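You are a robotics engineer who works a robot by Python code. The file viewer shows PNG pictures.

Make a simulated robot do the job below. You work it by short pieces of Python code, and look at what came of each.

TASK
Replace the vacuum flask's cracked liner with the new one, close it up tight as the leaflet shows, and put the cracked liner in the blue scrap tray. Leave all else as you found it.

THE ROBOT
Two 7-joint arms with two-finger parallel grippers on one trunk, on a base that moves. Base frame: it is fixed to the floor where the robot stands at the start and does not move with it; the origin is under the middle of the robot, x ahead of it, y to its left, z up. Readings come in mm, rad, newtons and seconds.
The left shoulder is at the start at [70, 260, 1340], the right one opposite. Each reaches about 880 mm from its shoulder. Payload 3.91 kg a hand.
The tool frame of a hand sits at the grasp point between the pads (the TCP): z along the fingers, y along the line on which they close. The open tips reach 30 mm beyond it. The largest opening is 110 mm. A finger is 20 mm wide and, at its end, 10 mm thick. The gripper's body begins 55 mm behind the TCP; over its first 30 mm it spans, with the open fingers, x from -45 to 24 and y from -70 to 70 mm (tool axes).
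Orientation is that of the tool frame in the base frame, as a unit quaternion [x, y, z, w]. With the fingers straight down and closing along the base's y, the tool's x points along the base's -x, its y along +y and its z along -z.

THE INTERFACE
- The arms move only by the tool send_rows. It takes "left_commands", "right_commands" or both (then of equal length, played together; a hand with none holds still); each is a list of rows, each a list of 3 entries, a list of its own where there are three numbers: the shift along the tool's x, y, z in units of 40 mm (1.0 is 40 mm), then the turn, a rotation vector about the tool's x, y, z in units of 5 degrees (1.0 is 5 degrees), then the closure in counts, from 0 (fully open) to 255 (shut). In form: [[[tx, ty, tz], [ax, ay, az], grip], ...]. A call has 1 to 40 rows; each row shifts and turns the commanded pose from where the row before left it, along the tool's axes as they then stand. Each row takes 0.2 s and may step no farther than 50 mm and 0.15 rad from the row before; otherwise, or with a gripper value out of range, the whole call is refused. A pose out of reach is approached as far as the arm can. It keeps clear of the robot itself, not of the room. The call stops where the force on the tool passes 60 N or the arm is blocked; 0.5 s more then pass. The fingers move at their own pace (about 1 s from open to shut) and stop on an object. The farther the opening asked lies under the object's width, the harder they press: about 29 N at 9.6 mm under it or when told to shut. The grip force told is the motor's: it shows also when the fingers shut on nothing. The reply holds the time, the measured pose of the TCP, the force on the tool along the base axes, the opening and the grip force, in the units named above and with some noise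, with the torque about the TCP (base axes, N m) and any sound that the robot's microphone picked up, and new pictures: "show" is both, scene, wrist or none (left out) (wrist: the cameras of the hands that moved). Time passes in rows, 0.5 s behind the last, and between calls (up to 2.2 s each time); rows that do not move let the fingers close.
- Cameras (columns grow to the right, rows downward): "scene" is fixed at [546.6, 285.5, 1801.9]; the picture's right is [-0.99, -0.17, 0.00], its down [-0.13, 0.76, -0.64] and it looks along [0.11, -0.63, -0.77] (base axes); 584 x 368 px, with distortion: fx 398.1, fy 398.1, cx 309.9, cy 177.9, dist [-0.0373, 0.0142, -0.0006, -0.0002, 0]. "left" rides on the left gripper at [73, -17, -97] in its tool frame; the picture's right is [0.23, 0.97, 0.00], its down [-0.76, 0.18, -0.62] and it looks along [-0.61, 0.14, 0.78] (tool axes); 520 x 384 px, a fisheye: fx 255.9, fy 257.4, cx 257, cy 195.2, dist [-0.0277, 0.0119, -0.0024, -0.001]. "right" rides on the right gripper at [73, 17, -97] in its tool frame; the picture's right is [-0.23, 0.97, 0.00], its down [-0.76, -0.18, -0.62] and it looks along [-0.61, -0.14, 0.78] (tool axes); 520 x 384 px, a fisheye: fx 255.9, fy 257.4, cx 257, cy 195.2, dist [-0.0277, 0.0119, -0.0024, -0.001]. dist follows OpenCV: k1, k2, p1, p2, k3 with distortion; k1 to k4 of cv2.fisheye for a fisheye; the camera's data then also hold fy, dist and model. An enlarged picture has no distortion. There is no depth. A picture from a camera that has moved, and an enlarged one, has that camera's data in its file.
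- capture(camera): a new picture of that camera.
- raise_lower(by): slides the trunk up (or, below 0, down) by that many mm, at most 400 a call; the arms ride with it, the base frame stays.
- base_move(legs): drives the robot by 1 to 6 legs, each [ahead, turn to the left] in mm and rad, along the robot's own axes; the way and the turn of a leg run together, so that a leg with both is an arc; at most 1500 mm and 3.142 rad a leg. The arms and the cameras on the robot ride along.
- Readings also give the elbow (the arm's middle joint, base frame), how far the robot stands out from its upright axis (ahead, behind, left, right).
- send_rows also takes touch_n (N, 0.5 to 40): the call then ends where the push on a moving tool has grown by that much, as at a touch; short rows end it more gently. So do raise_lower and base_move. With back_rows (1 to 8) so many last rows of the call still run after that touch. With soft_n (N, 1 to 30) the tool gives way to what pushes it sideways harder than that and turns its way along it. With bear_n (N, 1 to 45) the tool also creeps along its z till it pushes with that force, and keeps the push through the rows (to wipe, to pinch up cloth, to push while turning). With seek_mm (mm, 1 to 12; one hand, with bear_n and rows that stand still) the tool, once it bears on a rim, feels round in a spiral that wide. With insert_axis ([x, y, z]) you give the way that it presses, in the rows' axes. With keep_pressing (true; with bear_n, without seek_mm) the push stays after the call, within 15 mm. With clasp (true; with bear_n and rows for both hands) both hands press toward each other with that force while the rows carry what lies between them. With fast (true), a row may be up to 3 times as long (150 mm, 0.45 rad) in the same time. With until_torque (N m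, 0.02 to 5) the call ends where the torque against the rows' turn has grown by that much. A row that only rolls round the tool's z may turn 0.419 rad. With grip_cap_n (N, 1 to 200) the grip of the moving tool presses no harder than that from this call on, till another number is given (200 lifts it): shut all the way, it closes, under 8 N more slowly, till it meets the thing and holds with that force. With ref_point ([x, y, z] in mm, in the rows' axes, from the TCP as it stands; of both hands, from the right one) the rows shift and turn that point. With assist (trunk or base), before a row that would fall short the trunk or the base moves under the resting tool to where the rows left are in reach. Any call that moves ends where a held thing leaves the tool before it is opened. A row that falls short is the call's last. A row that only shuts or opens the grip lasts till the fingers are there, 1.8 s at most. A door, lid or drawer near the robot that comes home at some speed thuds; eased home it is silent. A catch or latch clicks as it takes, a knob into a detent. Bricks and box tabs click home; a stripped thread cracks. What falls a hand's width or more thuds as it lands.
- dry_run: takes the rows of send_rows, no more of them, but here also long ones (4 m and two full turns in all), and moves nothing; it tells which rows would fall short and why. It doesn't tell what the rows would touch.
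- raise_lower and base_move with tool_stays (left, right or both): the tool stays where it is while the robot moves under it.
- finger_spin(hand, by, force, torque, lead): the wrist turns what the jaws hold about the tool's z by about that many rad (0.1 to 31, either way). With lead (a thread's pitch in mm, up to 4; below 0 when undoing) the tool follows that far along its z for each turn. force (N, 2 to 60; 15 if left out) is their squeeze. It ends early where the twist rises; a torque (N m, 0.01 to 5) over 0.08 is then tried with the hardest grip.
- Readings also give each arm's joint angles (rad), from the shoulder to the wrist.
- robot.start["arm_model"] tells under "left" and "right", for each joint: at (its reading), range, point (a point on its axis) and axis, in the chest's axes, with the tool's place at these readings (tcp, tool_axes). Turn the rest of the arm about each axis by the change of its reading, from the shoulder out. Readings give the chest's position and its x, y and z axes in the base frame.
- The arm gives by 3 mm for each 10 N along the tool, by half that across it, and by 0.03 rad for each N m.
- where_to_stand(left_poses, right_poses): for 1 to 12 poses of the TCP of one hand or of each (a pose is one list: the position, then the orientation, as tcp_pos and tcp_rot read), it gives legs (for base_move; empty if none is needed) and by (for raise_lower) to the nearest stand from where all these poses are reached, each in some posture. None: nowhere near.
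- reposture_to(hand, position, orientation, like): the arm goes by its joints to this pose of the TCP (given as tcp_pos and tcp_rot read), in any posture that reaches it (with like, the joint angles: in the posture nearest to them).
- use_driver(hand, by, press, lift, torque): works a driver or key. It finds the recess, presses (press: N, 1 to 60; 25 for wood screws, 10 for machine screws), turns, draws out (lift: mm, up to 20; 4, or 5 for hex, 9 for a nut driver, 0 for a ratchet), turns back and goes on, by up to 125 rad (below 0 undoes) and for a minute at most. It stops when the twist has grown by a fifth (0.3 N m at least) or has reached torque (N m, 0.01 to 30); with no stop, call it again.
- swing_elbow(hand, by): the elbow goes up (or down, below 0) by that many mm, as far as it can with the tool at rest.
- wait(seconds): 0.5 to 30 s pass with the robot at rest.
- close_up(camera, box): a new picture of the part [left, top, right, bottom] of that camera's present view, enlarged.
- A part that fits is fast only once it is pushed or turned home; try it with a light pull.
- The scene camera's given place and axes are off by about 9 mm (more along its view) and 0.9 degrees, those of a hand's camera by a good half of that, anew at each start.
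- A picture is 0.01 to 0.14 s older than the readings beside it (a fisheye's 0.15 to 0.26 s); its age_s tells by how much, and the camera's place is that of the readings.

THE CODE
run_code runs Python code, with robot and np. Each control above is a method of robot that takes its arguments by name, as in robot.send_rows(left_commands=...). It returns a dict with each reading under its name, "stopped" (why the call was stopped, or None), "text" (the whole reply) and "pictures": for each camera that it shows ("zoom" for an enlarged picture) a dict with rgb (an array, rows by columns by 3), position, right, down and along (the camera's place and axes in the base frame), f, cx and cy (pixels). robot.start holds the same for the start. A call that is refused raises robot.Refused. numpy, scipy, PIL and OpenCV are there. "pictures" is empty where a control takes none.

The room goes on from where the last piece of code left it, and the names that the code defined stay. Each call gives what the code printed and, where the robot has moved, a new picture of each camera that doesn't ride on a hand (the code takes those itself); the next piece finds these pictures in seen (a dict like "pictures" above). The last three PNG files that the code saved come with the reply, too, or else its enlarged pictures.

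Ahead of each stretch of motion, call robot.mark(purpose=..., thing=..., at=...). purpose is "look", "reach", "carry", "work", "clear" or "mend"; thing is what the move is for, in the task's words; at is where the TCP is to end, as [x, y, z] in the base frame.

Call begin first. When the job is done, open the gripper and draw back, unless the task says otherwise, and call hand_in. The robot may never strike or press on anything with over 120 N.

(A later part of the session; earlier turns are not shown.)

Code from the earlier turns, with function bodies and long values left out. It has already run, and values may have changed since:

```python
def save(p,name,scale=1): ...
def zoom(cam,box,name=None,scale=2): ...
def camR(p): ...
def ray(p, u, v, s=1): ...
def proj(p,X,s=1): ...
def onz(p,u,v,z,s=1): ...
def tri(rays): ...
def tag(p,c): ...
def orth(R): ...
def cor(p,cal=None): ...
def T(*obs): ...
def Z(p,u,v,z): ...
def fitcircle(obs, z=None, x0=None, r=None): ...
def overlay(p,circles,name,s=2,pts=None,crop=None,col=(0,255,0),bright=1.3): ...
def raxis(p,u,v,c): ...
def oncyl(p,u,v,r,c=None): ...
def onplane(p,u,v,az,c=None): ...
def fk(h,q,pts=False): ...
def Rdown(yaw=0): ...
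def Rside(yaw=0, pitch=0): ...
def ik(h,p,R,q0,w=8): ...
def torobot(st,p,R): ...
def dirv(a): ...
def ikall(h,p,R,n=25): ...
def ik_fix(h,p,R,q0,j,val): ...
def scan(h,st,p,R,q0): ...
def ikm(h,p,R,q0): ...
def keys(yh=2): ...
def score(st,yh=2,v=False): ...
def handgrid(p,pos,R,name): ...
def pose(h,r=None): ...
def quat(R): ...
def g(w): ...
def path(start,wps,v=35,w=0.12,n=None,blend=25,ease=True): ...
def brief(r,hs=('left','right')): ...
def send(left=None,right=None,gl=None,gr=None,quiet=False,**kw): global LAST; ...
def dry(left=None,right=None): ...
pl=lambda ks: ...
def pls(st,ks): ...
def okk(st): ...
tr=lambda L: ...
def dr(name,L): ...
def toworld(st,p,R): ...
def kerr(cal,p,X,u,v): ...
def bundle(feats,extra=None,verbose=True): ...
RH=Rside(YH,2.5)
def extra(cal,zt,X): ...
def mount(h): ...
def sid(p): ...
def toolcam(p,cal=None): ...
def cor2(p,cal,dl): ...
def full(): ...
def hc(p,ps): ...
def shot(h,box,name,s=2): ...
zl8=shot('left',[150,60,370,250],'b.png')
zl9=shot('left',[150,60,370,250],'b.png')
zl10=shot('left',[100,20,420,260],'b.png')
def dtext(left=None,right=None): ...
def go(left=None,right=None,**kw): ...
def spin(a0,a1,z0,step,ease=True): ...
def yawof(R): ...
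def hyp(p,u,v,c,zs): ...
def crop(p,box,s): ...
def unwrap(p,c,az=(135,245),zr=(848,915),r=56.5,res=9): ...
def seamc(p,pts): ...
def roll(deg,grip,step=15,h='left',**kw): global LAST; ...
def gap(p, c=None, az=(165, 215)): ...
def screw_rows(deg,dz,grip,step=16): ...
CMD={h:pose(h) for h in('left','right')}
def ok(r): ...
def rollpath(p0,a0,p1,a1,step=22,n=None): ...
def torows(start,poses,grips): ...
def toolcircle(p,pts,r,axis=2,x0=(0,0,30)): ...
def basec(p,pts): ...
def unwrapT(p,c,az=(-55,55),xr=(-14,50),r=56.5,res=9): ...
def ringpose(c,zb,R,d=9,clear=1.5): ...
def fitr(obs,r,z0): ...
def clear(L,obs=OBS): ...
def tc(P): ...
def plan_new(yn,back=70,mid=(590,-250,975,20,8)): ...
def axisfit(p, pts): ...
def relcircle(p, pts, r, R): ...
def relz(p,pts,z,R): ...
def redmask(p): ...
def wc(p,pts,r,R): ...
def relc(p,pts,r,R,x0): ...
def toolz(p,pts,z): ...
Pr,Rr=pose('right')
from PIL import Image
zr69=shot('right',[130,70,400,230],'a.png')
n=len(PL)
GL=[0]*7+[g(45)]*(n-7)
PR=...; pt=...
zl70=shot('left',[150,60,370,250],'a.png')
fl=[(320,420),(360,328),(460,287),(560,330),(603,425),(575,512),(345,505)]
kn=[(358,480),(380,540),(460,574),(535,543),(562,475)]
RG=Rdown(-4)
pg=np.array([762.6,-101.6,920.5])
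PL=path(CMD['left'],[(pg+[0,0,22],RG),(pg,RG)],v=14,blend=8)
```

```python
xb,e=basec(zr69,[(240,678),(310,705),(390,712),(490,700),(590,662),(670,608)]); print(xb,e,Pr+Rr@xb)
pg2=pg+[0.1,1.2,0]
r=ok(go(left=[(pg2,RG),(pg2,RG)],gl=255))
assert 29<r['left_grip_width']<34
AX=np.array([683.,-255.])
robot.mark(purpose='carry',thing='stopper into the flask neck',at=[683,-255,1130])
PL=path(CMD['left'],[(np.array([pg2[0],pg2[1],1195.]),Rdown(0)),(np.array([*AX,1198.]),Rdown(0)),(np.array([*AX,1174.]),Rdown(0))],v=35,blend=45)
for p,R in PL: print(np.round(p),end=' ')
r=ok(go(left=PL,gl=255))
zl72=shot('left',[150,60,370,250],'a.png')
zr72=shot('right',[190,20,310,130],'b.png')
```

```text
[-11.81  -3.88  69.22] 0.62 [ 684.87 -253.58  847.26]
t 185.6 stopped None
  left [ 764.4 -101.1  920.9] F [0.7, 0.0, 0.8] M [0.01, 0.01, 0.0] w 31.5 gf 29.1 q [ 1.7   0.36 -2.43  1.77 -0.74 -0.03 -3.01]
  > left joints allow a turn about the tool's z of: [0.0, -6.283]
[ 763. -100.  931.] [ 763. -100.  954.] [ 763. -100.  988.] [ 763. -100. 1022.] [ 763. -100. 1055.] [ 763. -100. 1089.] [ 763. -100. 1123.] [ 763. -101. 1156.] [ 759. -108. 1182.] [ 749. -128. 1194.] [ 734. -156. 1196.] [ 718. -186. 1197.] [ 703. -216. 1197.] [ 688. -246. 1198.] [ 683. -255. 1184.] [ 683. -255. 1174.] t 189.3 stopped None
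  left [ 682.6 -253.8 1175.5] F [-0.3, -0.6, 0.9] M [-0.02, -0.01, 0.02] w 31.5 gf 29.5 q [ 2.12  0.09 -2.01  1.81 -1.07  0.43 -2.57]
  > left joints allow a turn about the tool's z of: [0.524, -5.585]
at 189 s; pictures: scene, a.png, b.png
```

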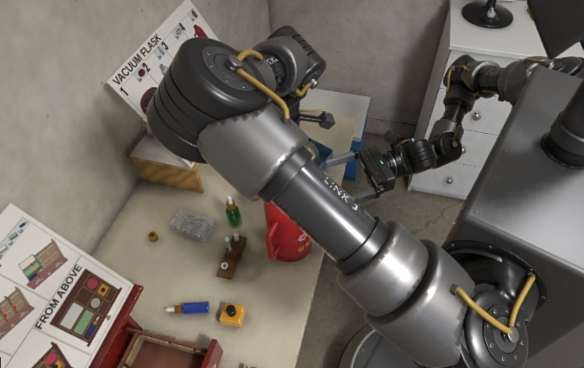

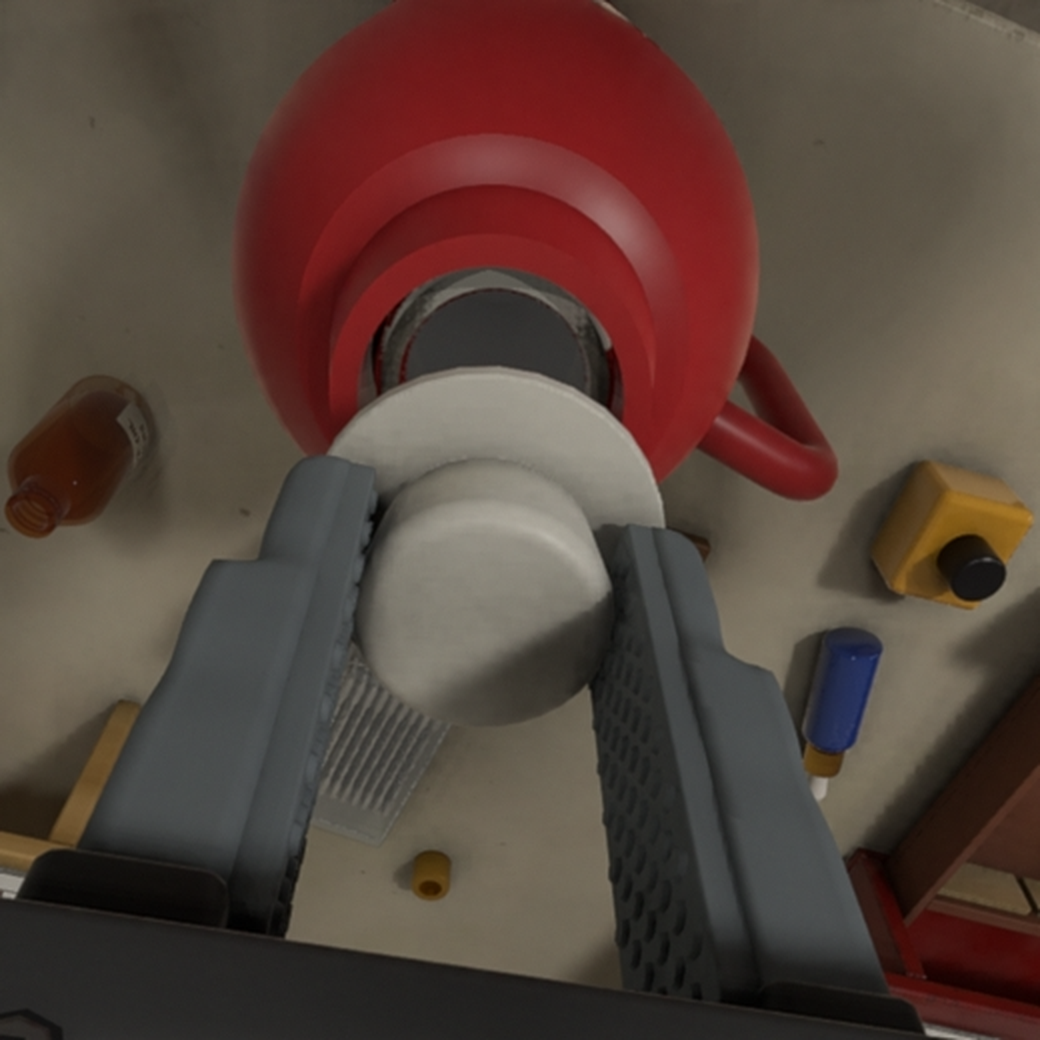

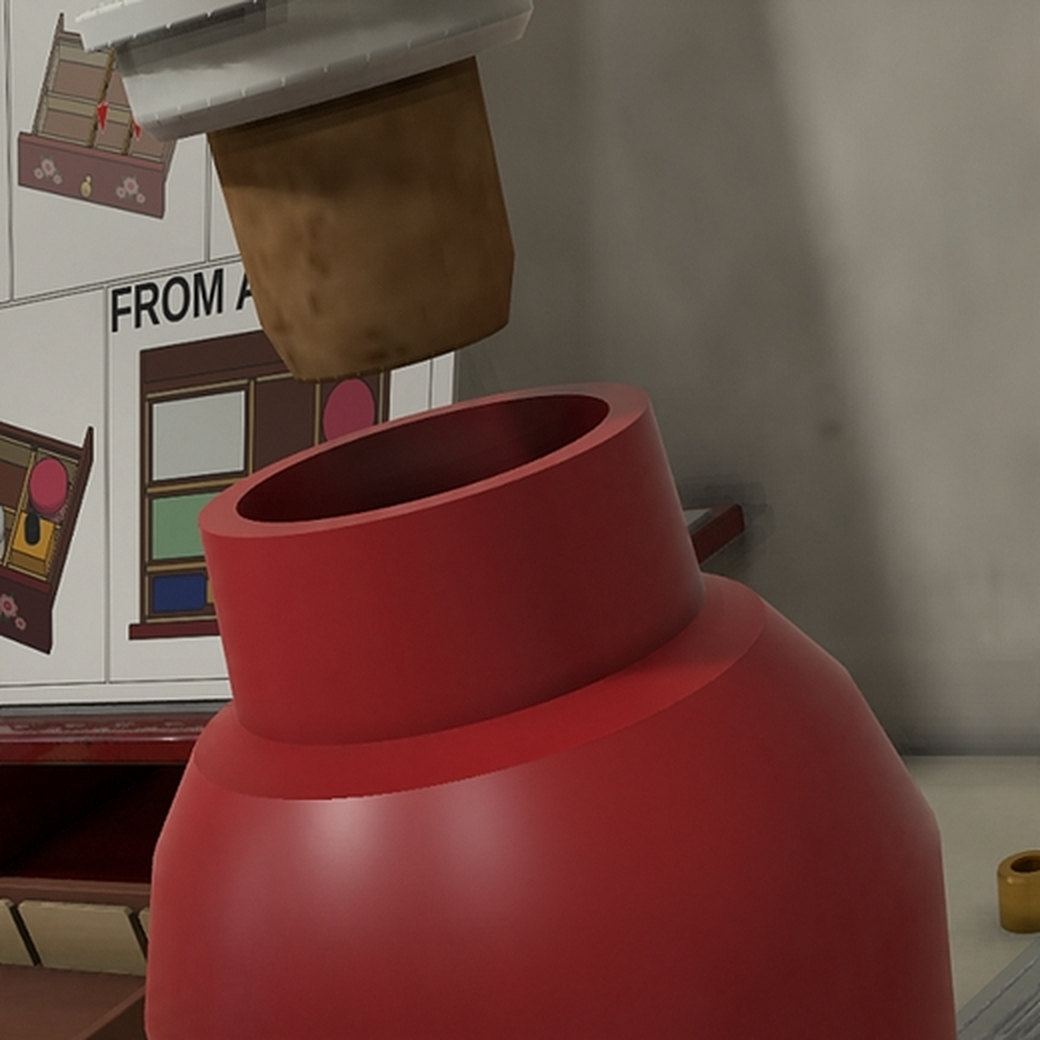

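```python
nk=[(331,400),(340,335),(385,272),(440,242),(490,234),(545,244),(600,278),(640,335),(653,400)]
fl=[(335,445),(390,394),(440,372),(490,366),(550,375),(605,405),(645,455),(663,515)]
print('neck',toolcircle(zl72,nk,27.25,x0=(0,0,80)))
print('flange',toolcircle(zl72,fl,24.2,x0=(0,0,33)))
c=(684,-254)
for nm,a,b in [('neck top',(199,520),(650,397)),('neck low',(236,706),(703,590)),('cork top',(206,135),(474,58)),('cork low',(257,320),(514,250)),('cork end',(297,377),(509,320))]:
    A=raxis(zr72,*a,c); B=raxis(zr72,*b,c); print(nm,A,B,'mid',(A[0]+B[0])/2,'r',(A[0]-B[0])/2)
print(np.round(pose('left')[1][:,2],3))
```

```text
neck (array([ 1.32, -0.53, 80.02]), 0.15)
flange (array([-1.39,  0.3 , 38.57]), 0.17)
neck top (27.7, 1093.6) (-28.1, 1093.6) mid -0.20000000000000107 r 27.9
neck low (30.4, 1072.7) (-30.8, 1071.8) mid -0.20000000000000107 r 30.6
cork top (14.3, 1127.9) (-15.5, 1128.0) mid -0.5999999999999996 r 14.9
cork low (14.5, 1110.9) (-15.7, 1110.8) mid -0.5999999999999996 r 15.1
cork end (11.8, 1104.5) (-13.6, 1104.4) mid -0.8999999999999995 r 12.7
[ 0. -0. -1.]
at 189 s; pictures: none, as the robot has not moved
```

```python
p0,R0=CMD['left']
zs_=[-4,-9,-14,-19,-24,-28,-32,-35,-38,-40,-42,-44,-46,-48,-50]
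PL=[(p0+[-0.2,0.3,z],R0) for z in zs_]
r=go(left=PL,gl=255,touch_n=10)
zl73=shot('left',[150,60,370,250],'a.png')
zr73=shot('right',[190,20,310,130],'b.png')
```

```text
t 192.8 stopped stopped in row 15 (left hand): the force on the tool changed by as much as was asked; the commanded pose now lies on the row's line, as far along as the tool got
  left [ 682.6 -252.7 1131.2] F [0.3, -0.2, 0.4] M [-0.04, 0.0, 0.0] w 31.5 gf 28.7 q [ 2.03  0.08 -2.04  1.82 -1.04  0.34 -2.56]
  > left joints allow a turn about the tool's z of: [0.524, -5.585]
  > stopped in row 15 (left hand): the force on the tool changed by as much as was asked; the commanded pose now lies on the row's line, as far along as the tool got
at 193 s; pictures: scene, a.png, b.png
```

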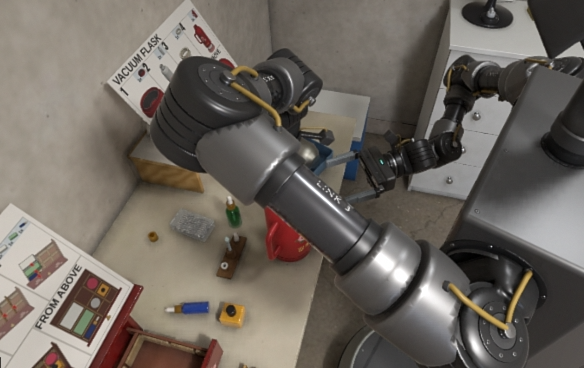

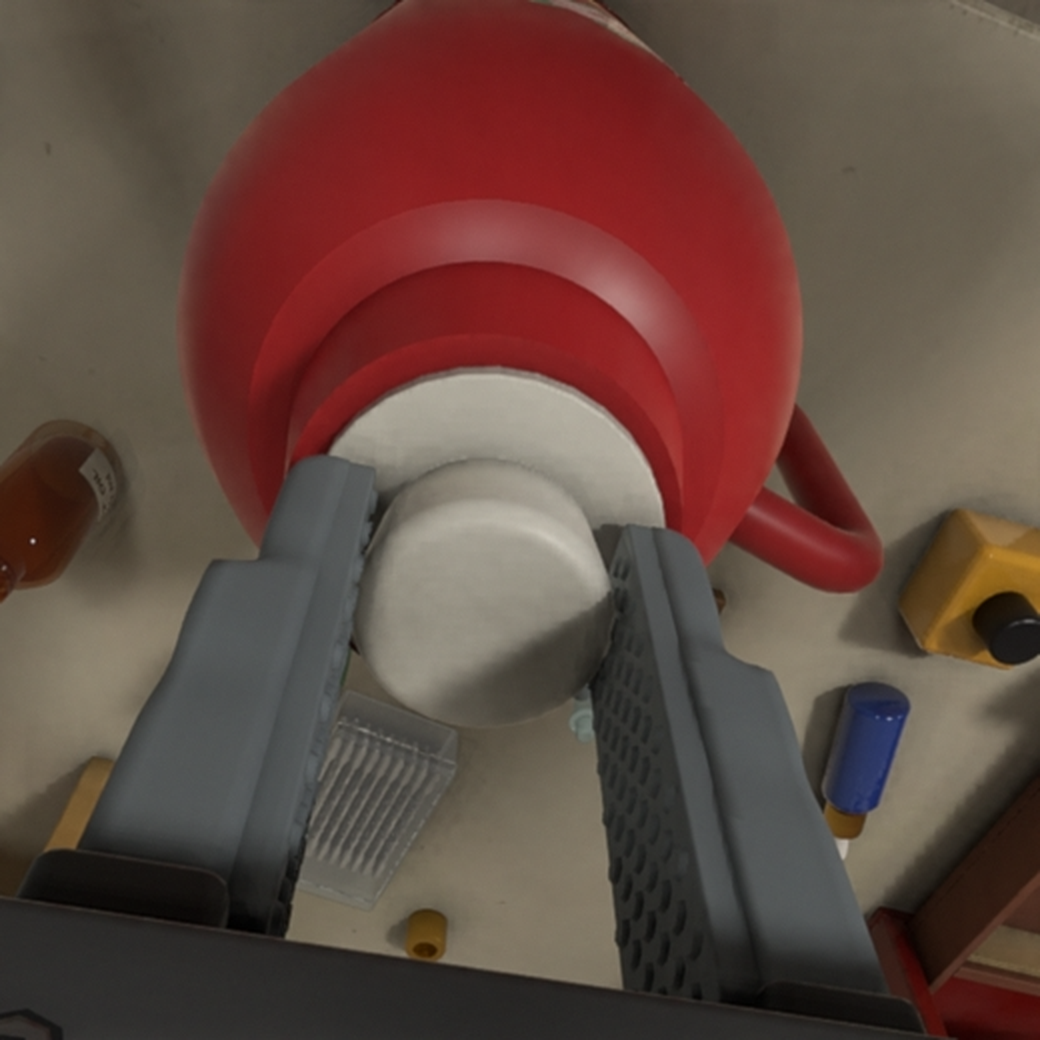

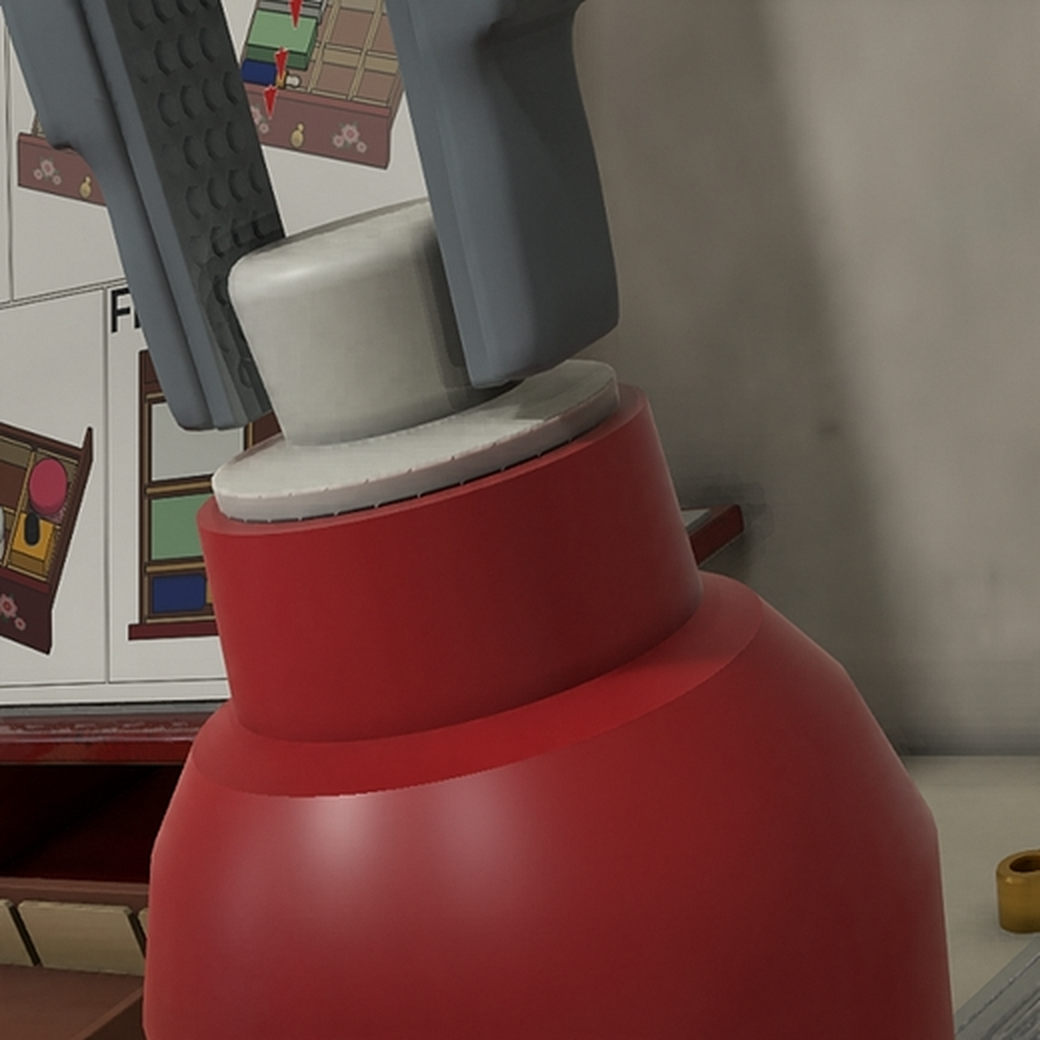

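```python
robot.mark(purpose='work',thing='press the stopper home',at=[683,-254,1130])
r=robot.send_rows(left_commands=[[[0,0,0],[0,0,0],255]]*5,bear_n=18); LAST=r; CMD['left']=pose('left'); brief(r,['left'])
zr74=shot('right',[215,50,285,100],'a.png')
zrL=shot('right',[370,0,520,150],'b.png')
zsL=shot('scene',[100,0,260,175],'c.png')
```

```text
t 193.9 stopped None
  left [ 682.5 -252.9 1131.1] F [-0.1, -0.3, 16.5] M [0.12, 0.03, -0.01] w 31.5 gf 29.0 q [ 2.03  0.08 -2.04  1.81 -1.04  0.34 -2.56]
  > left joints allow a turn about the tool's z of: [0.524, -5.585]
at 194 s; pictures: scene, a.png, b.png, c.png
```

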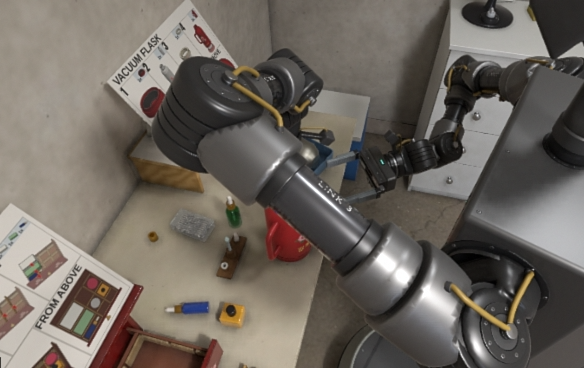

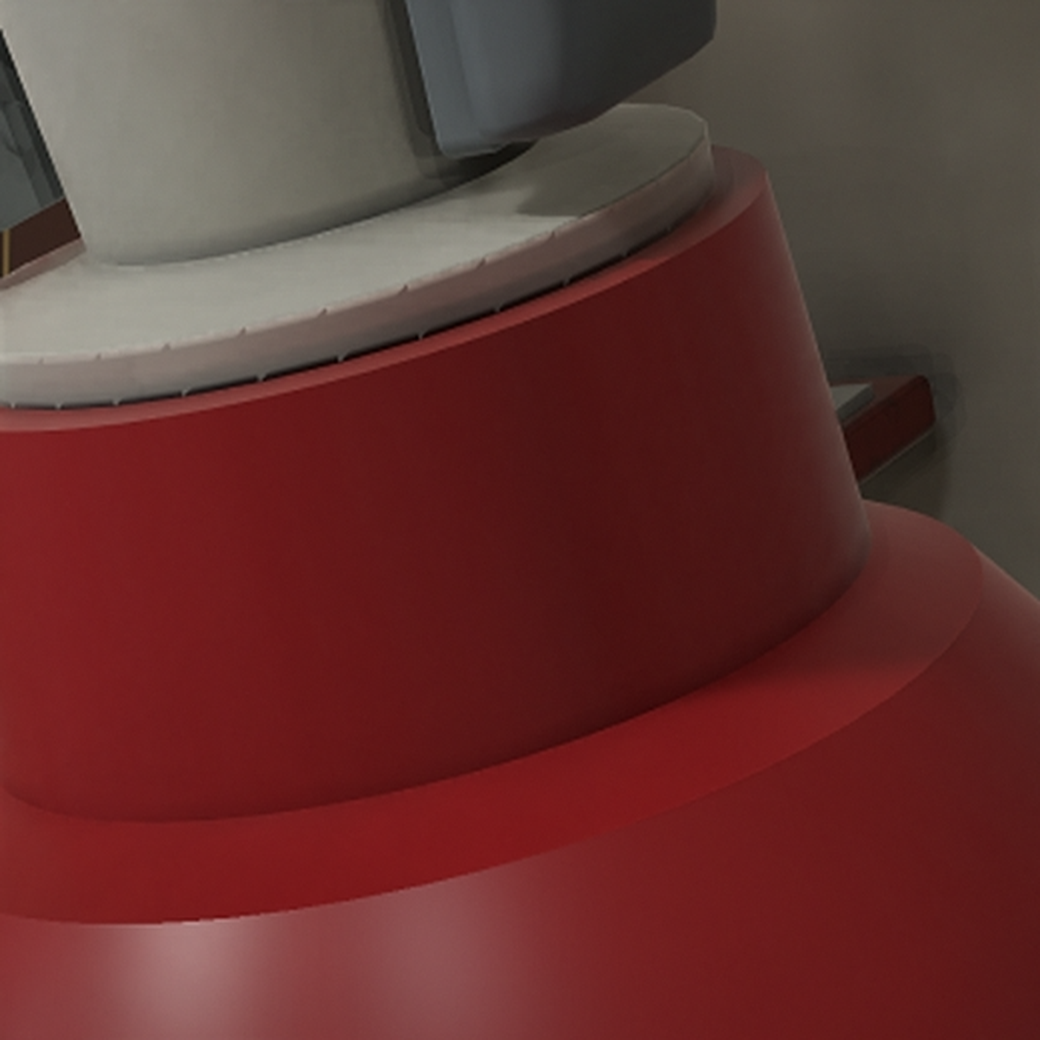

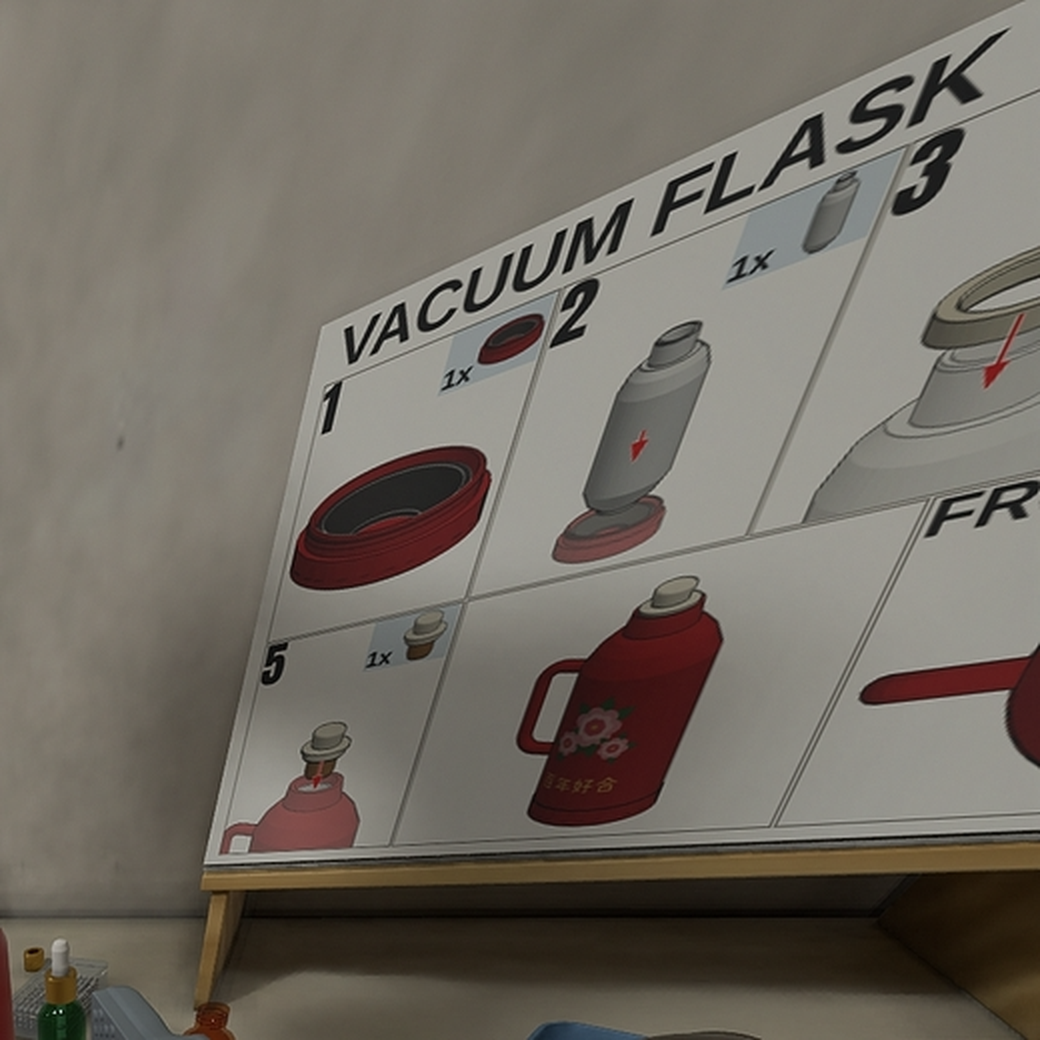

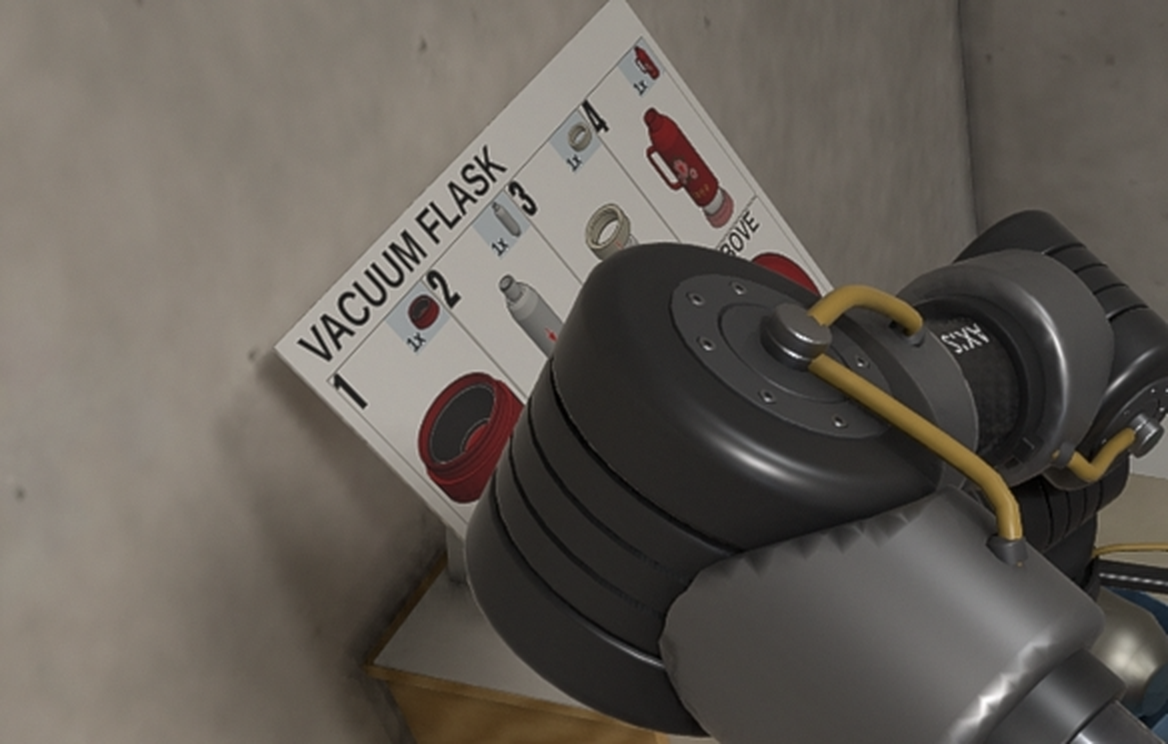

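```python
zr75=shot('right',[190,20,310,130],'a.png')
for nm,a,b in [('neck top',(197,518),(648,396)),('flange top',(212,482),(614,372)),('flange low',(219,508),(620,398))]:
    A=raxis(zr75,*a,c); B=raxis(zr75,*b,c); print(nm,A,B,'mid',(A[0]+B[0])/2,'r',(A[0]-B[0])/2)
ims=[]
for k in ['zr1','zr2','zr3','zr4','zr5','zrA','zrH','zl4','zl5']:
    im=Image.fromarray(globals()[k]['rgb']).resize((400,400)); ims.append(np.array(im))
Image.fromarray(np.vstack([np.hstack(ims[i:i+3]) for i in (0,3,6)])).save('b.png')
zl75=shot('left',[150,60,370,250],'x.png')
A=Image.fromarray(zl8['rgb']).resize((780,780),Image.LANCZOS); B=Image.fromarray(zl75['rgb']).resize((780,780),Image.LANCZOS)
Image.fromarray(np.hstack([np.array(A),np.array(B)])).save('c.png')
```

```text
neck top (30.0, 1094.4) (-25.7, 1094.3) mid 2.1500000000000004 r 27.85
flange top (27.0, 1097.5) (-22.2, 1097.4) mid 2.4000000000000004 r 24.6
flange low (27.2, 1094.7) (-22.4, 1094.7) mid 2.4000000000000004 r 24.799999999999997
at 194 s; pictures: b.png, x.png, c.png
```

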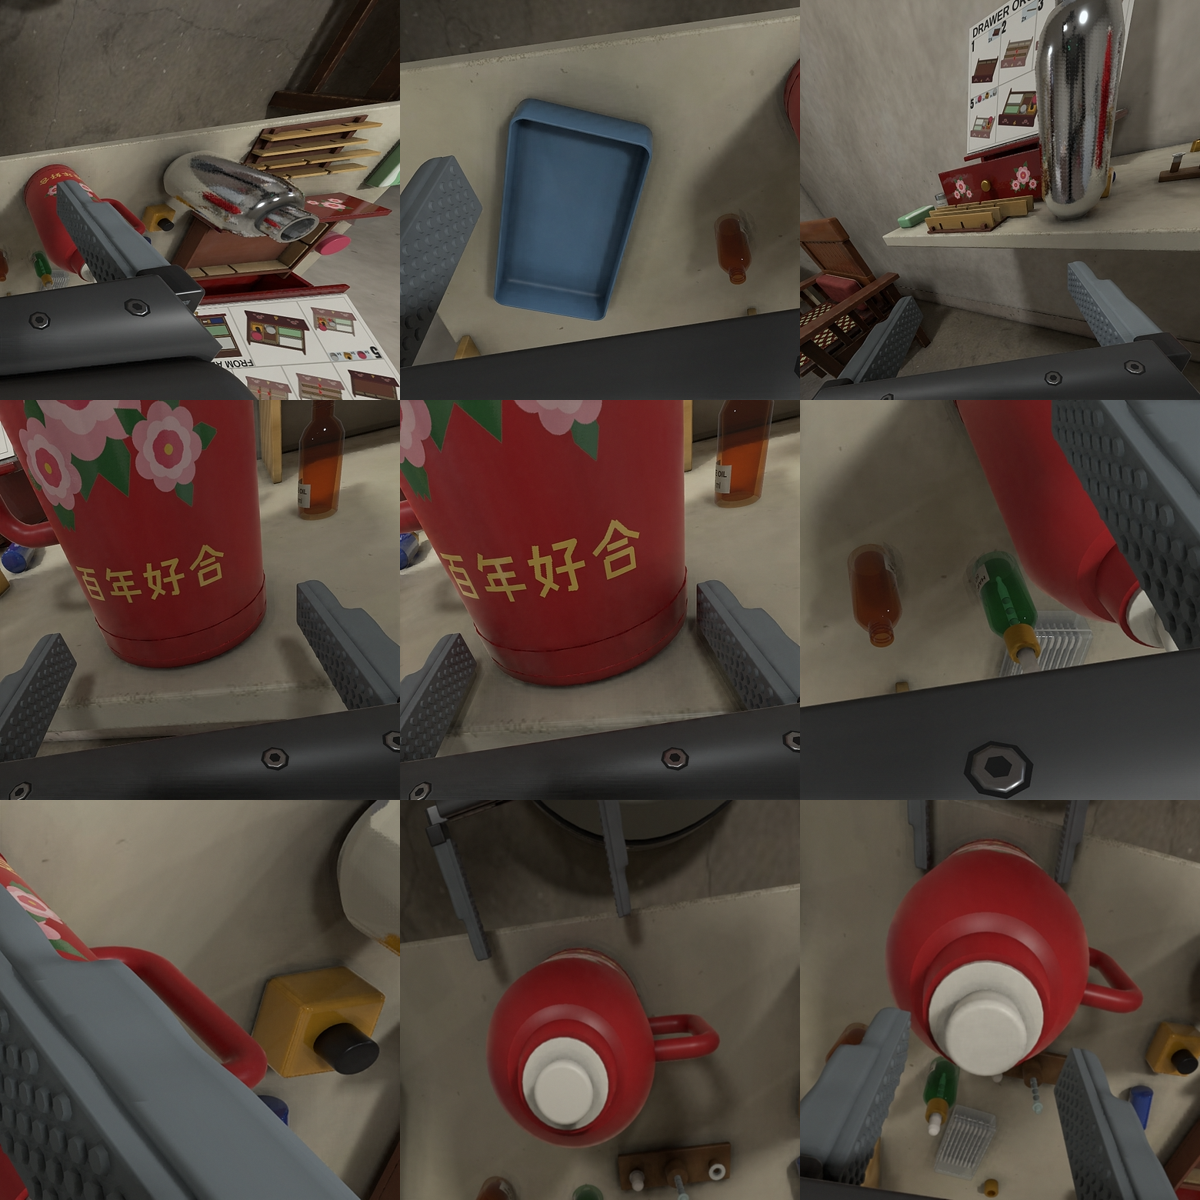

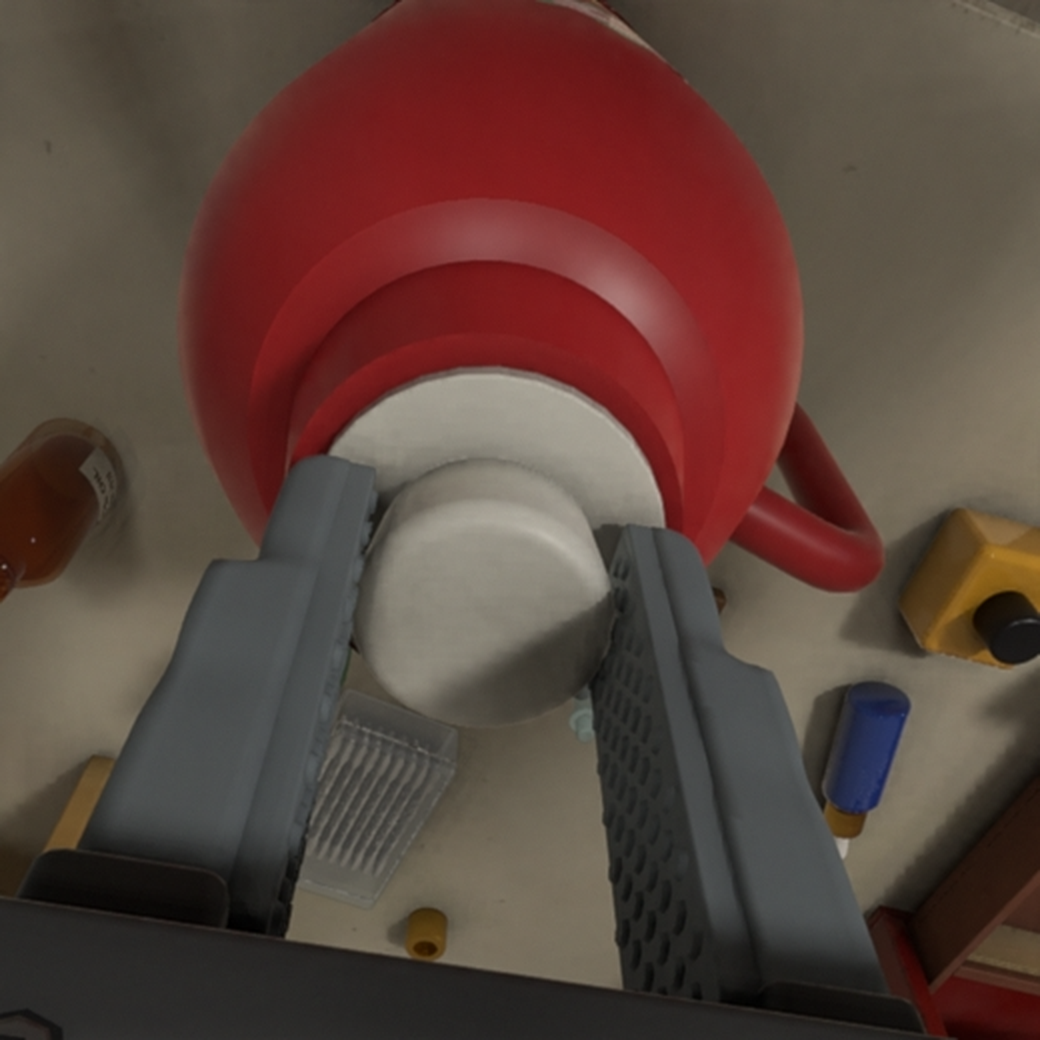

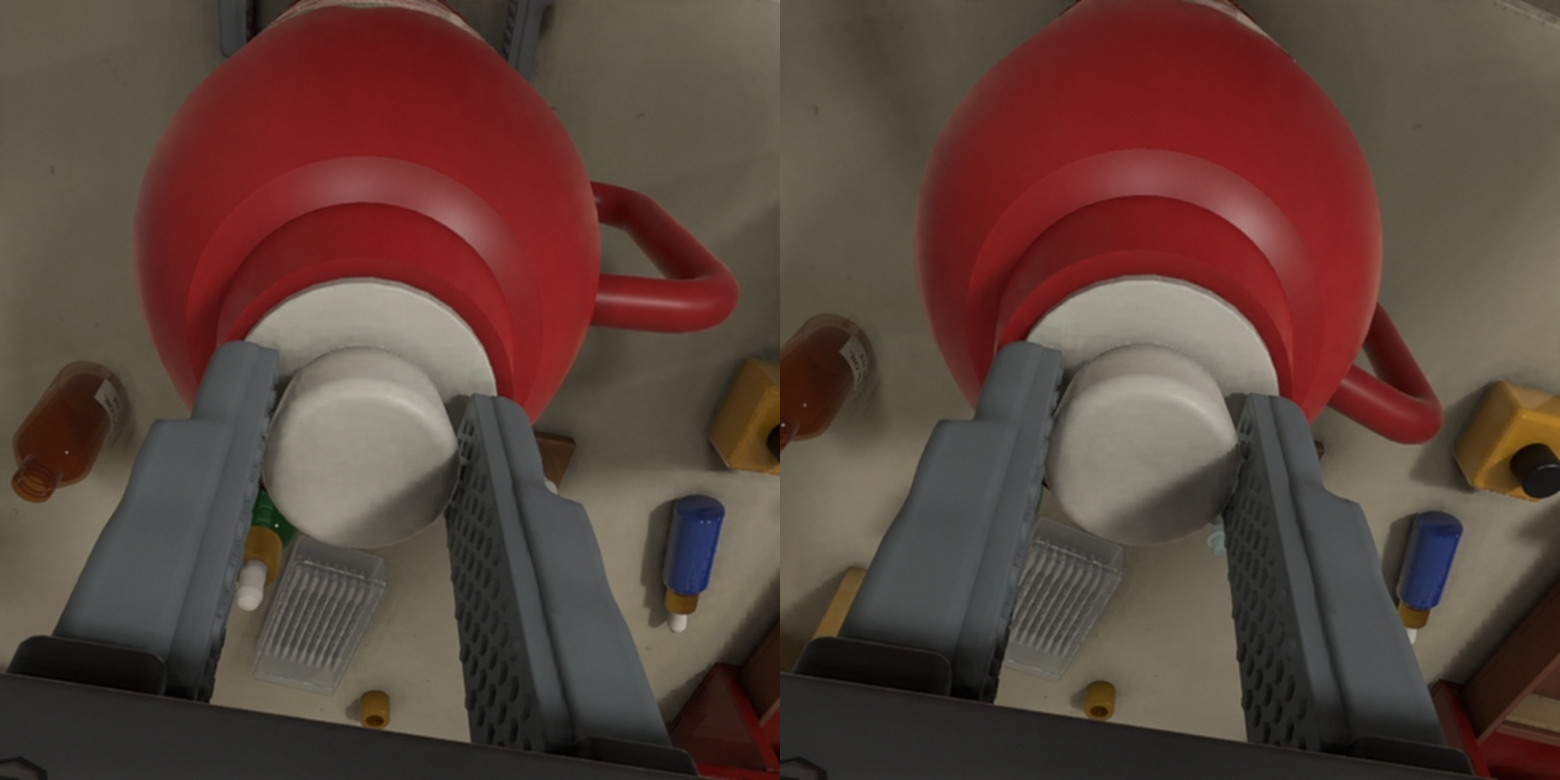

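```python
def haz(p,u,v,cc,s):
    o,dd=ray(cor(p),u,v,s); t=(1020-o[2])/dd[2]; Q=o+t*dd
    return np.round(Q,1), round(float(np.degrees(np.arctan2(*(Q[:2]-cc)[::-1]))),1), round(float(np.linalg.norm(Q[:2]-cc)),1)
def kc(p,u,v,s):
    o,dd=ray(cor(p),u,v,s); t=(1115.5-o[2])/dd[2]; return (o+t*dd)[:2]
print(zl8['rgb'].shape, zl75['rgb'].shape)
c0=kc(zl8,240,315,1); c1=kc(zl75,483,625,2); print(c0,c1)
print(haz(zl8,478,200,c0,1), haz(zl75,858,568,c1,2))
print(haz(zl8,430,203,c0,1), haz(zl75,800,545,c1,2))
```

```text
(520, 520, 3) (520, 520, 3)
[ 676.52 -259.6 ] [ 683.25 -253.26]
(array([ 672.7, -165.3, 1020. ]), 92.3, 94.3) (array([ 710.1, -163.6, 1020. ]), 73.3, 93.6)
(array([ 676.2, -184.1, 1020. ]), 90.2, 75.5) (array([ 707.7, -178.6, 1020. ]), 71.9, 78.6)
at 194 s; pictures: none, as the robot has not moved
```

```python
robot.mark(purpose='work',thing='light pull on the stopper to try its seat',at=[683,-253,1132])
up=lambda mm,gr=255:[[0,0,-mm/40],[0,0,0],gr]
r=robot.send_rows(left_commands=[up(2.5),up(2.0),up(1.0),up(0.6),up(0),up(0),up(0)]); LAST=r; brief(r,['left'])
zr76=shot('right',[215,50,285,100],'a.png')
```

```text
t 195.4 stopped None
  left [ 682.7 -252.9 1131.2] F [0.5, 0.2, 5.5] M [0.0, -0.03, -0.04] w 31.5 gf 29.5 q [ 2.03  0.08 -2.04  1.82 -1.04  0.34 -2.56]
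  > left joints allow a turn about the tool's z of: [0.524, -5.585]
at 195 s; pictures: scene, a.png
```

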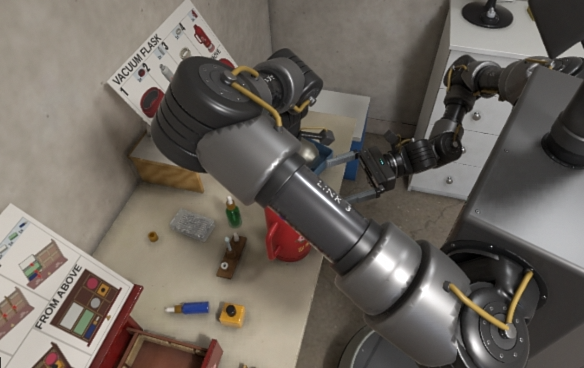

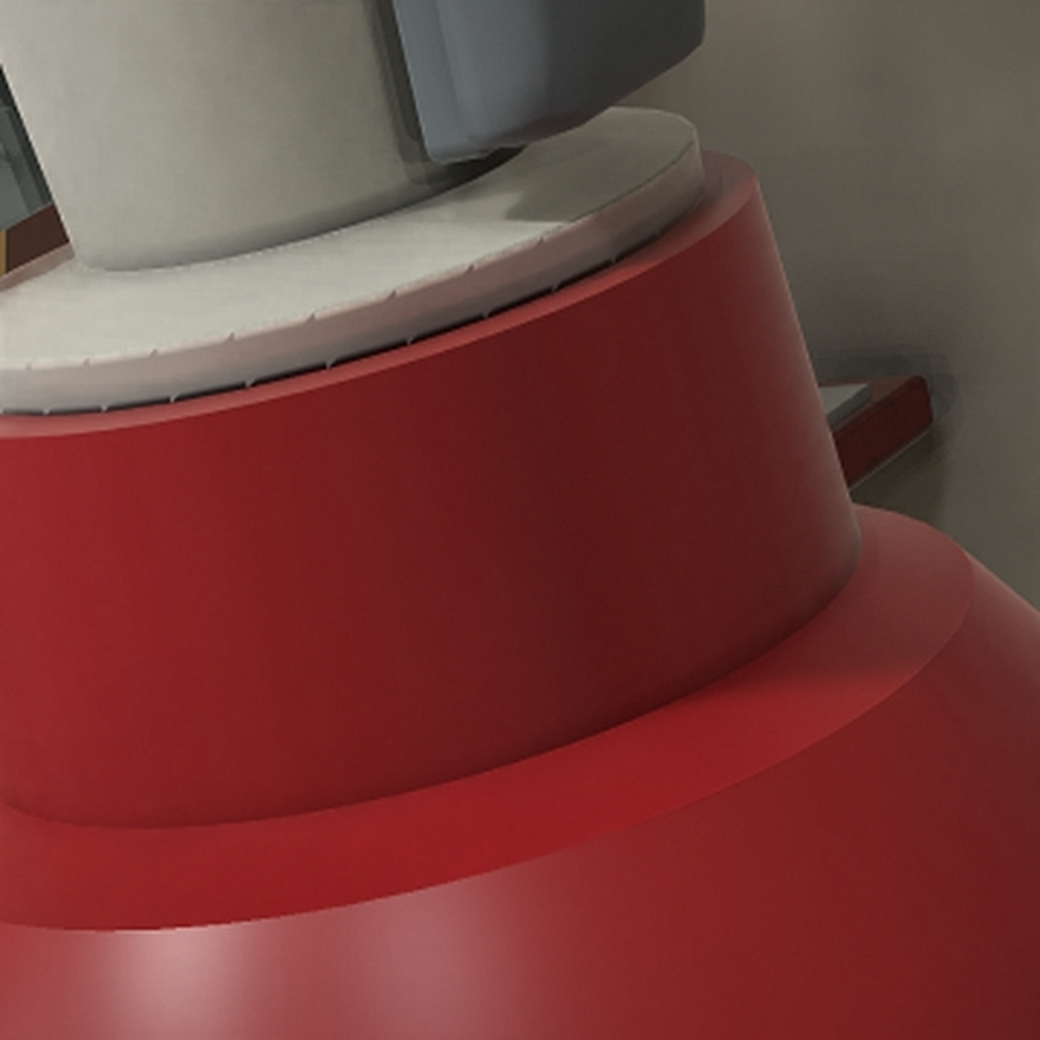

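```python
r=robot.send_rows(left_commands=[up(2.0),up(1.4),up(0.9),up(0),up(0),up(0)]); LAST=r; brief(r,['left'])
zr77=shot('right',[215,50,285,100],'a.png')
```

```text
t 196.7 stopped None
  left [ 681.9 -253.1 1134.1] F [0.5, -0.2, 0.3] M [0.0, 0.03, 0.01] w 31.5 gf 29.2 q [ 2.04  0.08 -2.04  1.82 -1.05  0.35 -2.56]
  > left joints allow a turn about the tool's z of: [0.524, -5.585]
at 197 s; pictures: scene, a.png
```

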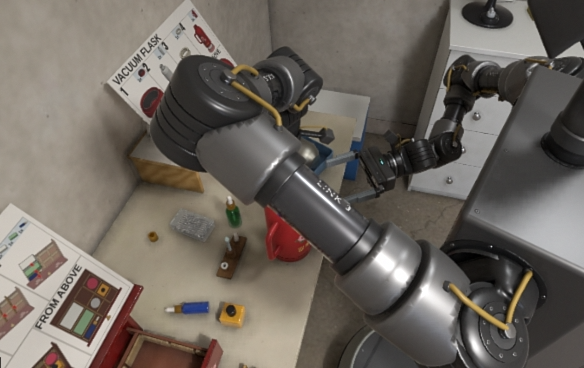

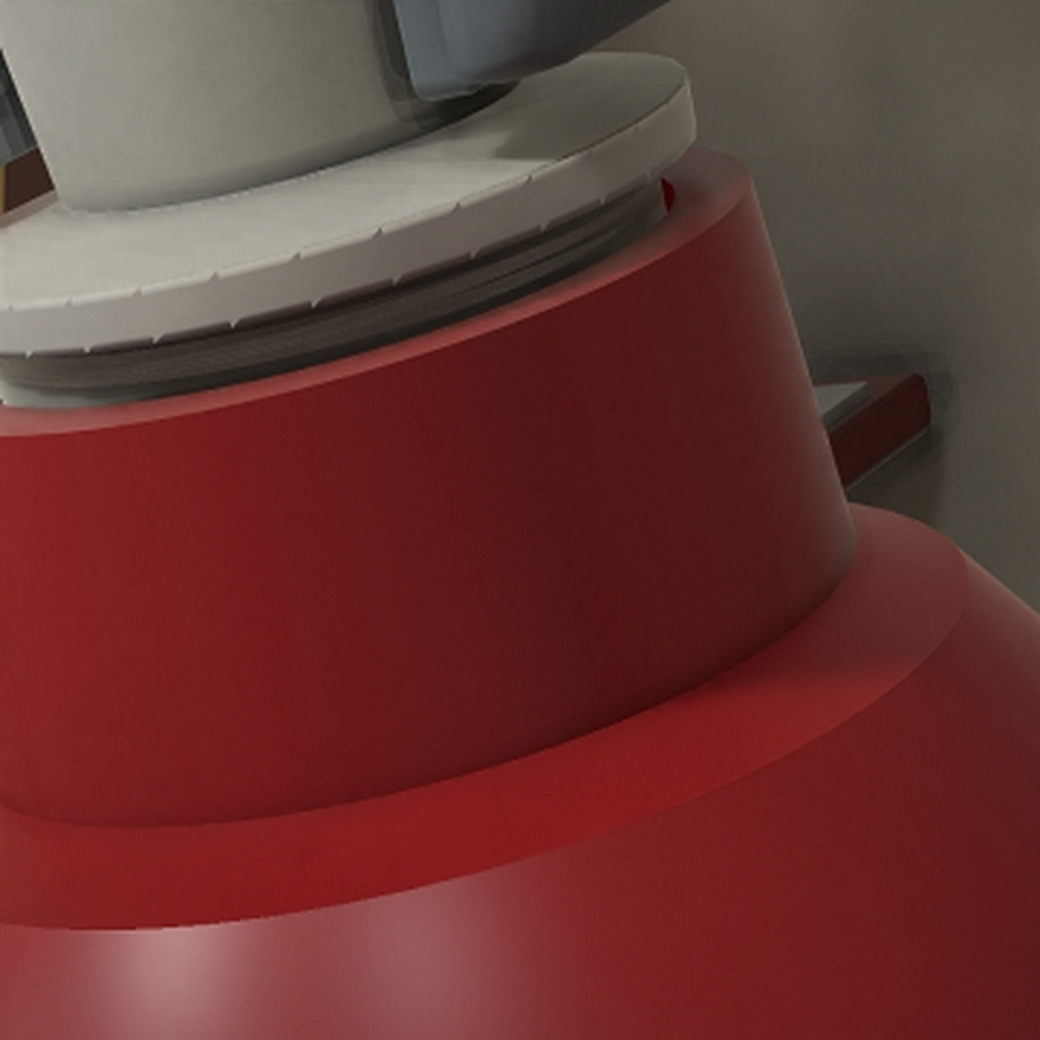

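```python
z1=shot('right',[392,72,452,132],'a.png')
z2=shot('scene',[180,8,230,58],'b.png')
z3=shot('right',[205,55,275,100],'c.png')
```

```text
at 197 s; pictures: a.png, b.png, c.png
```

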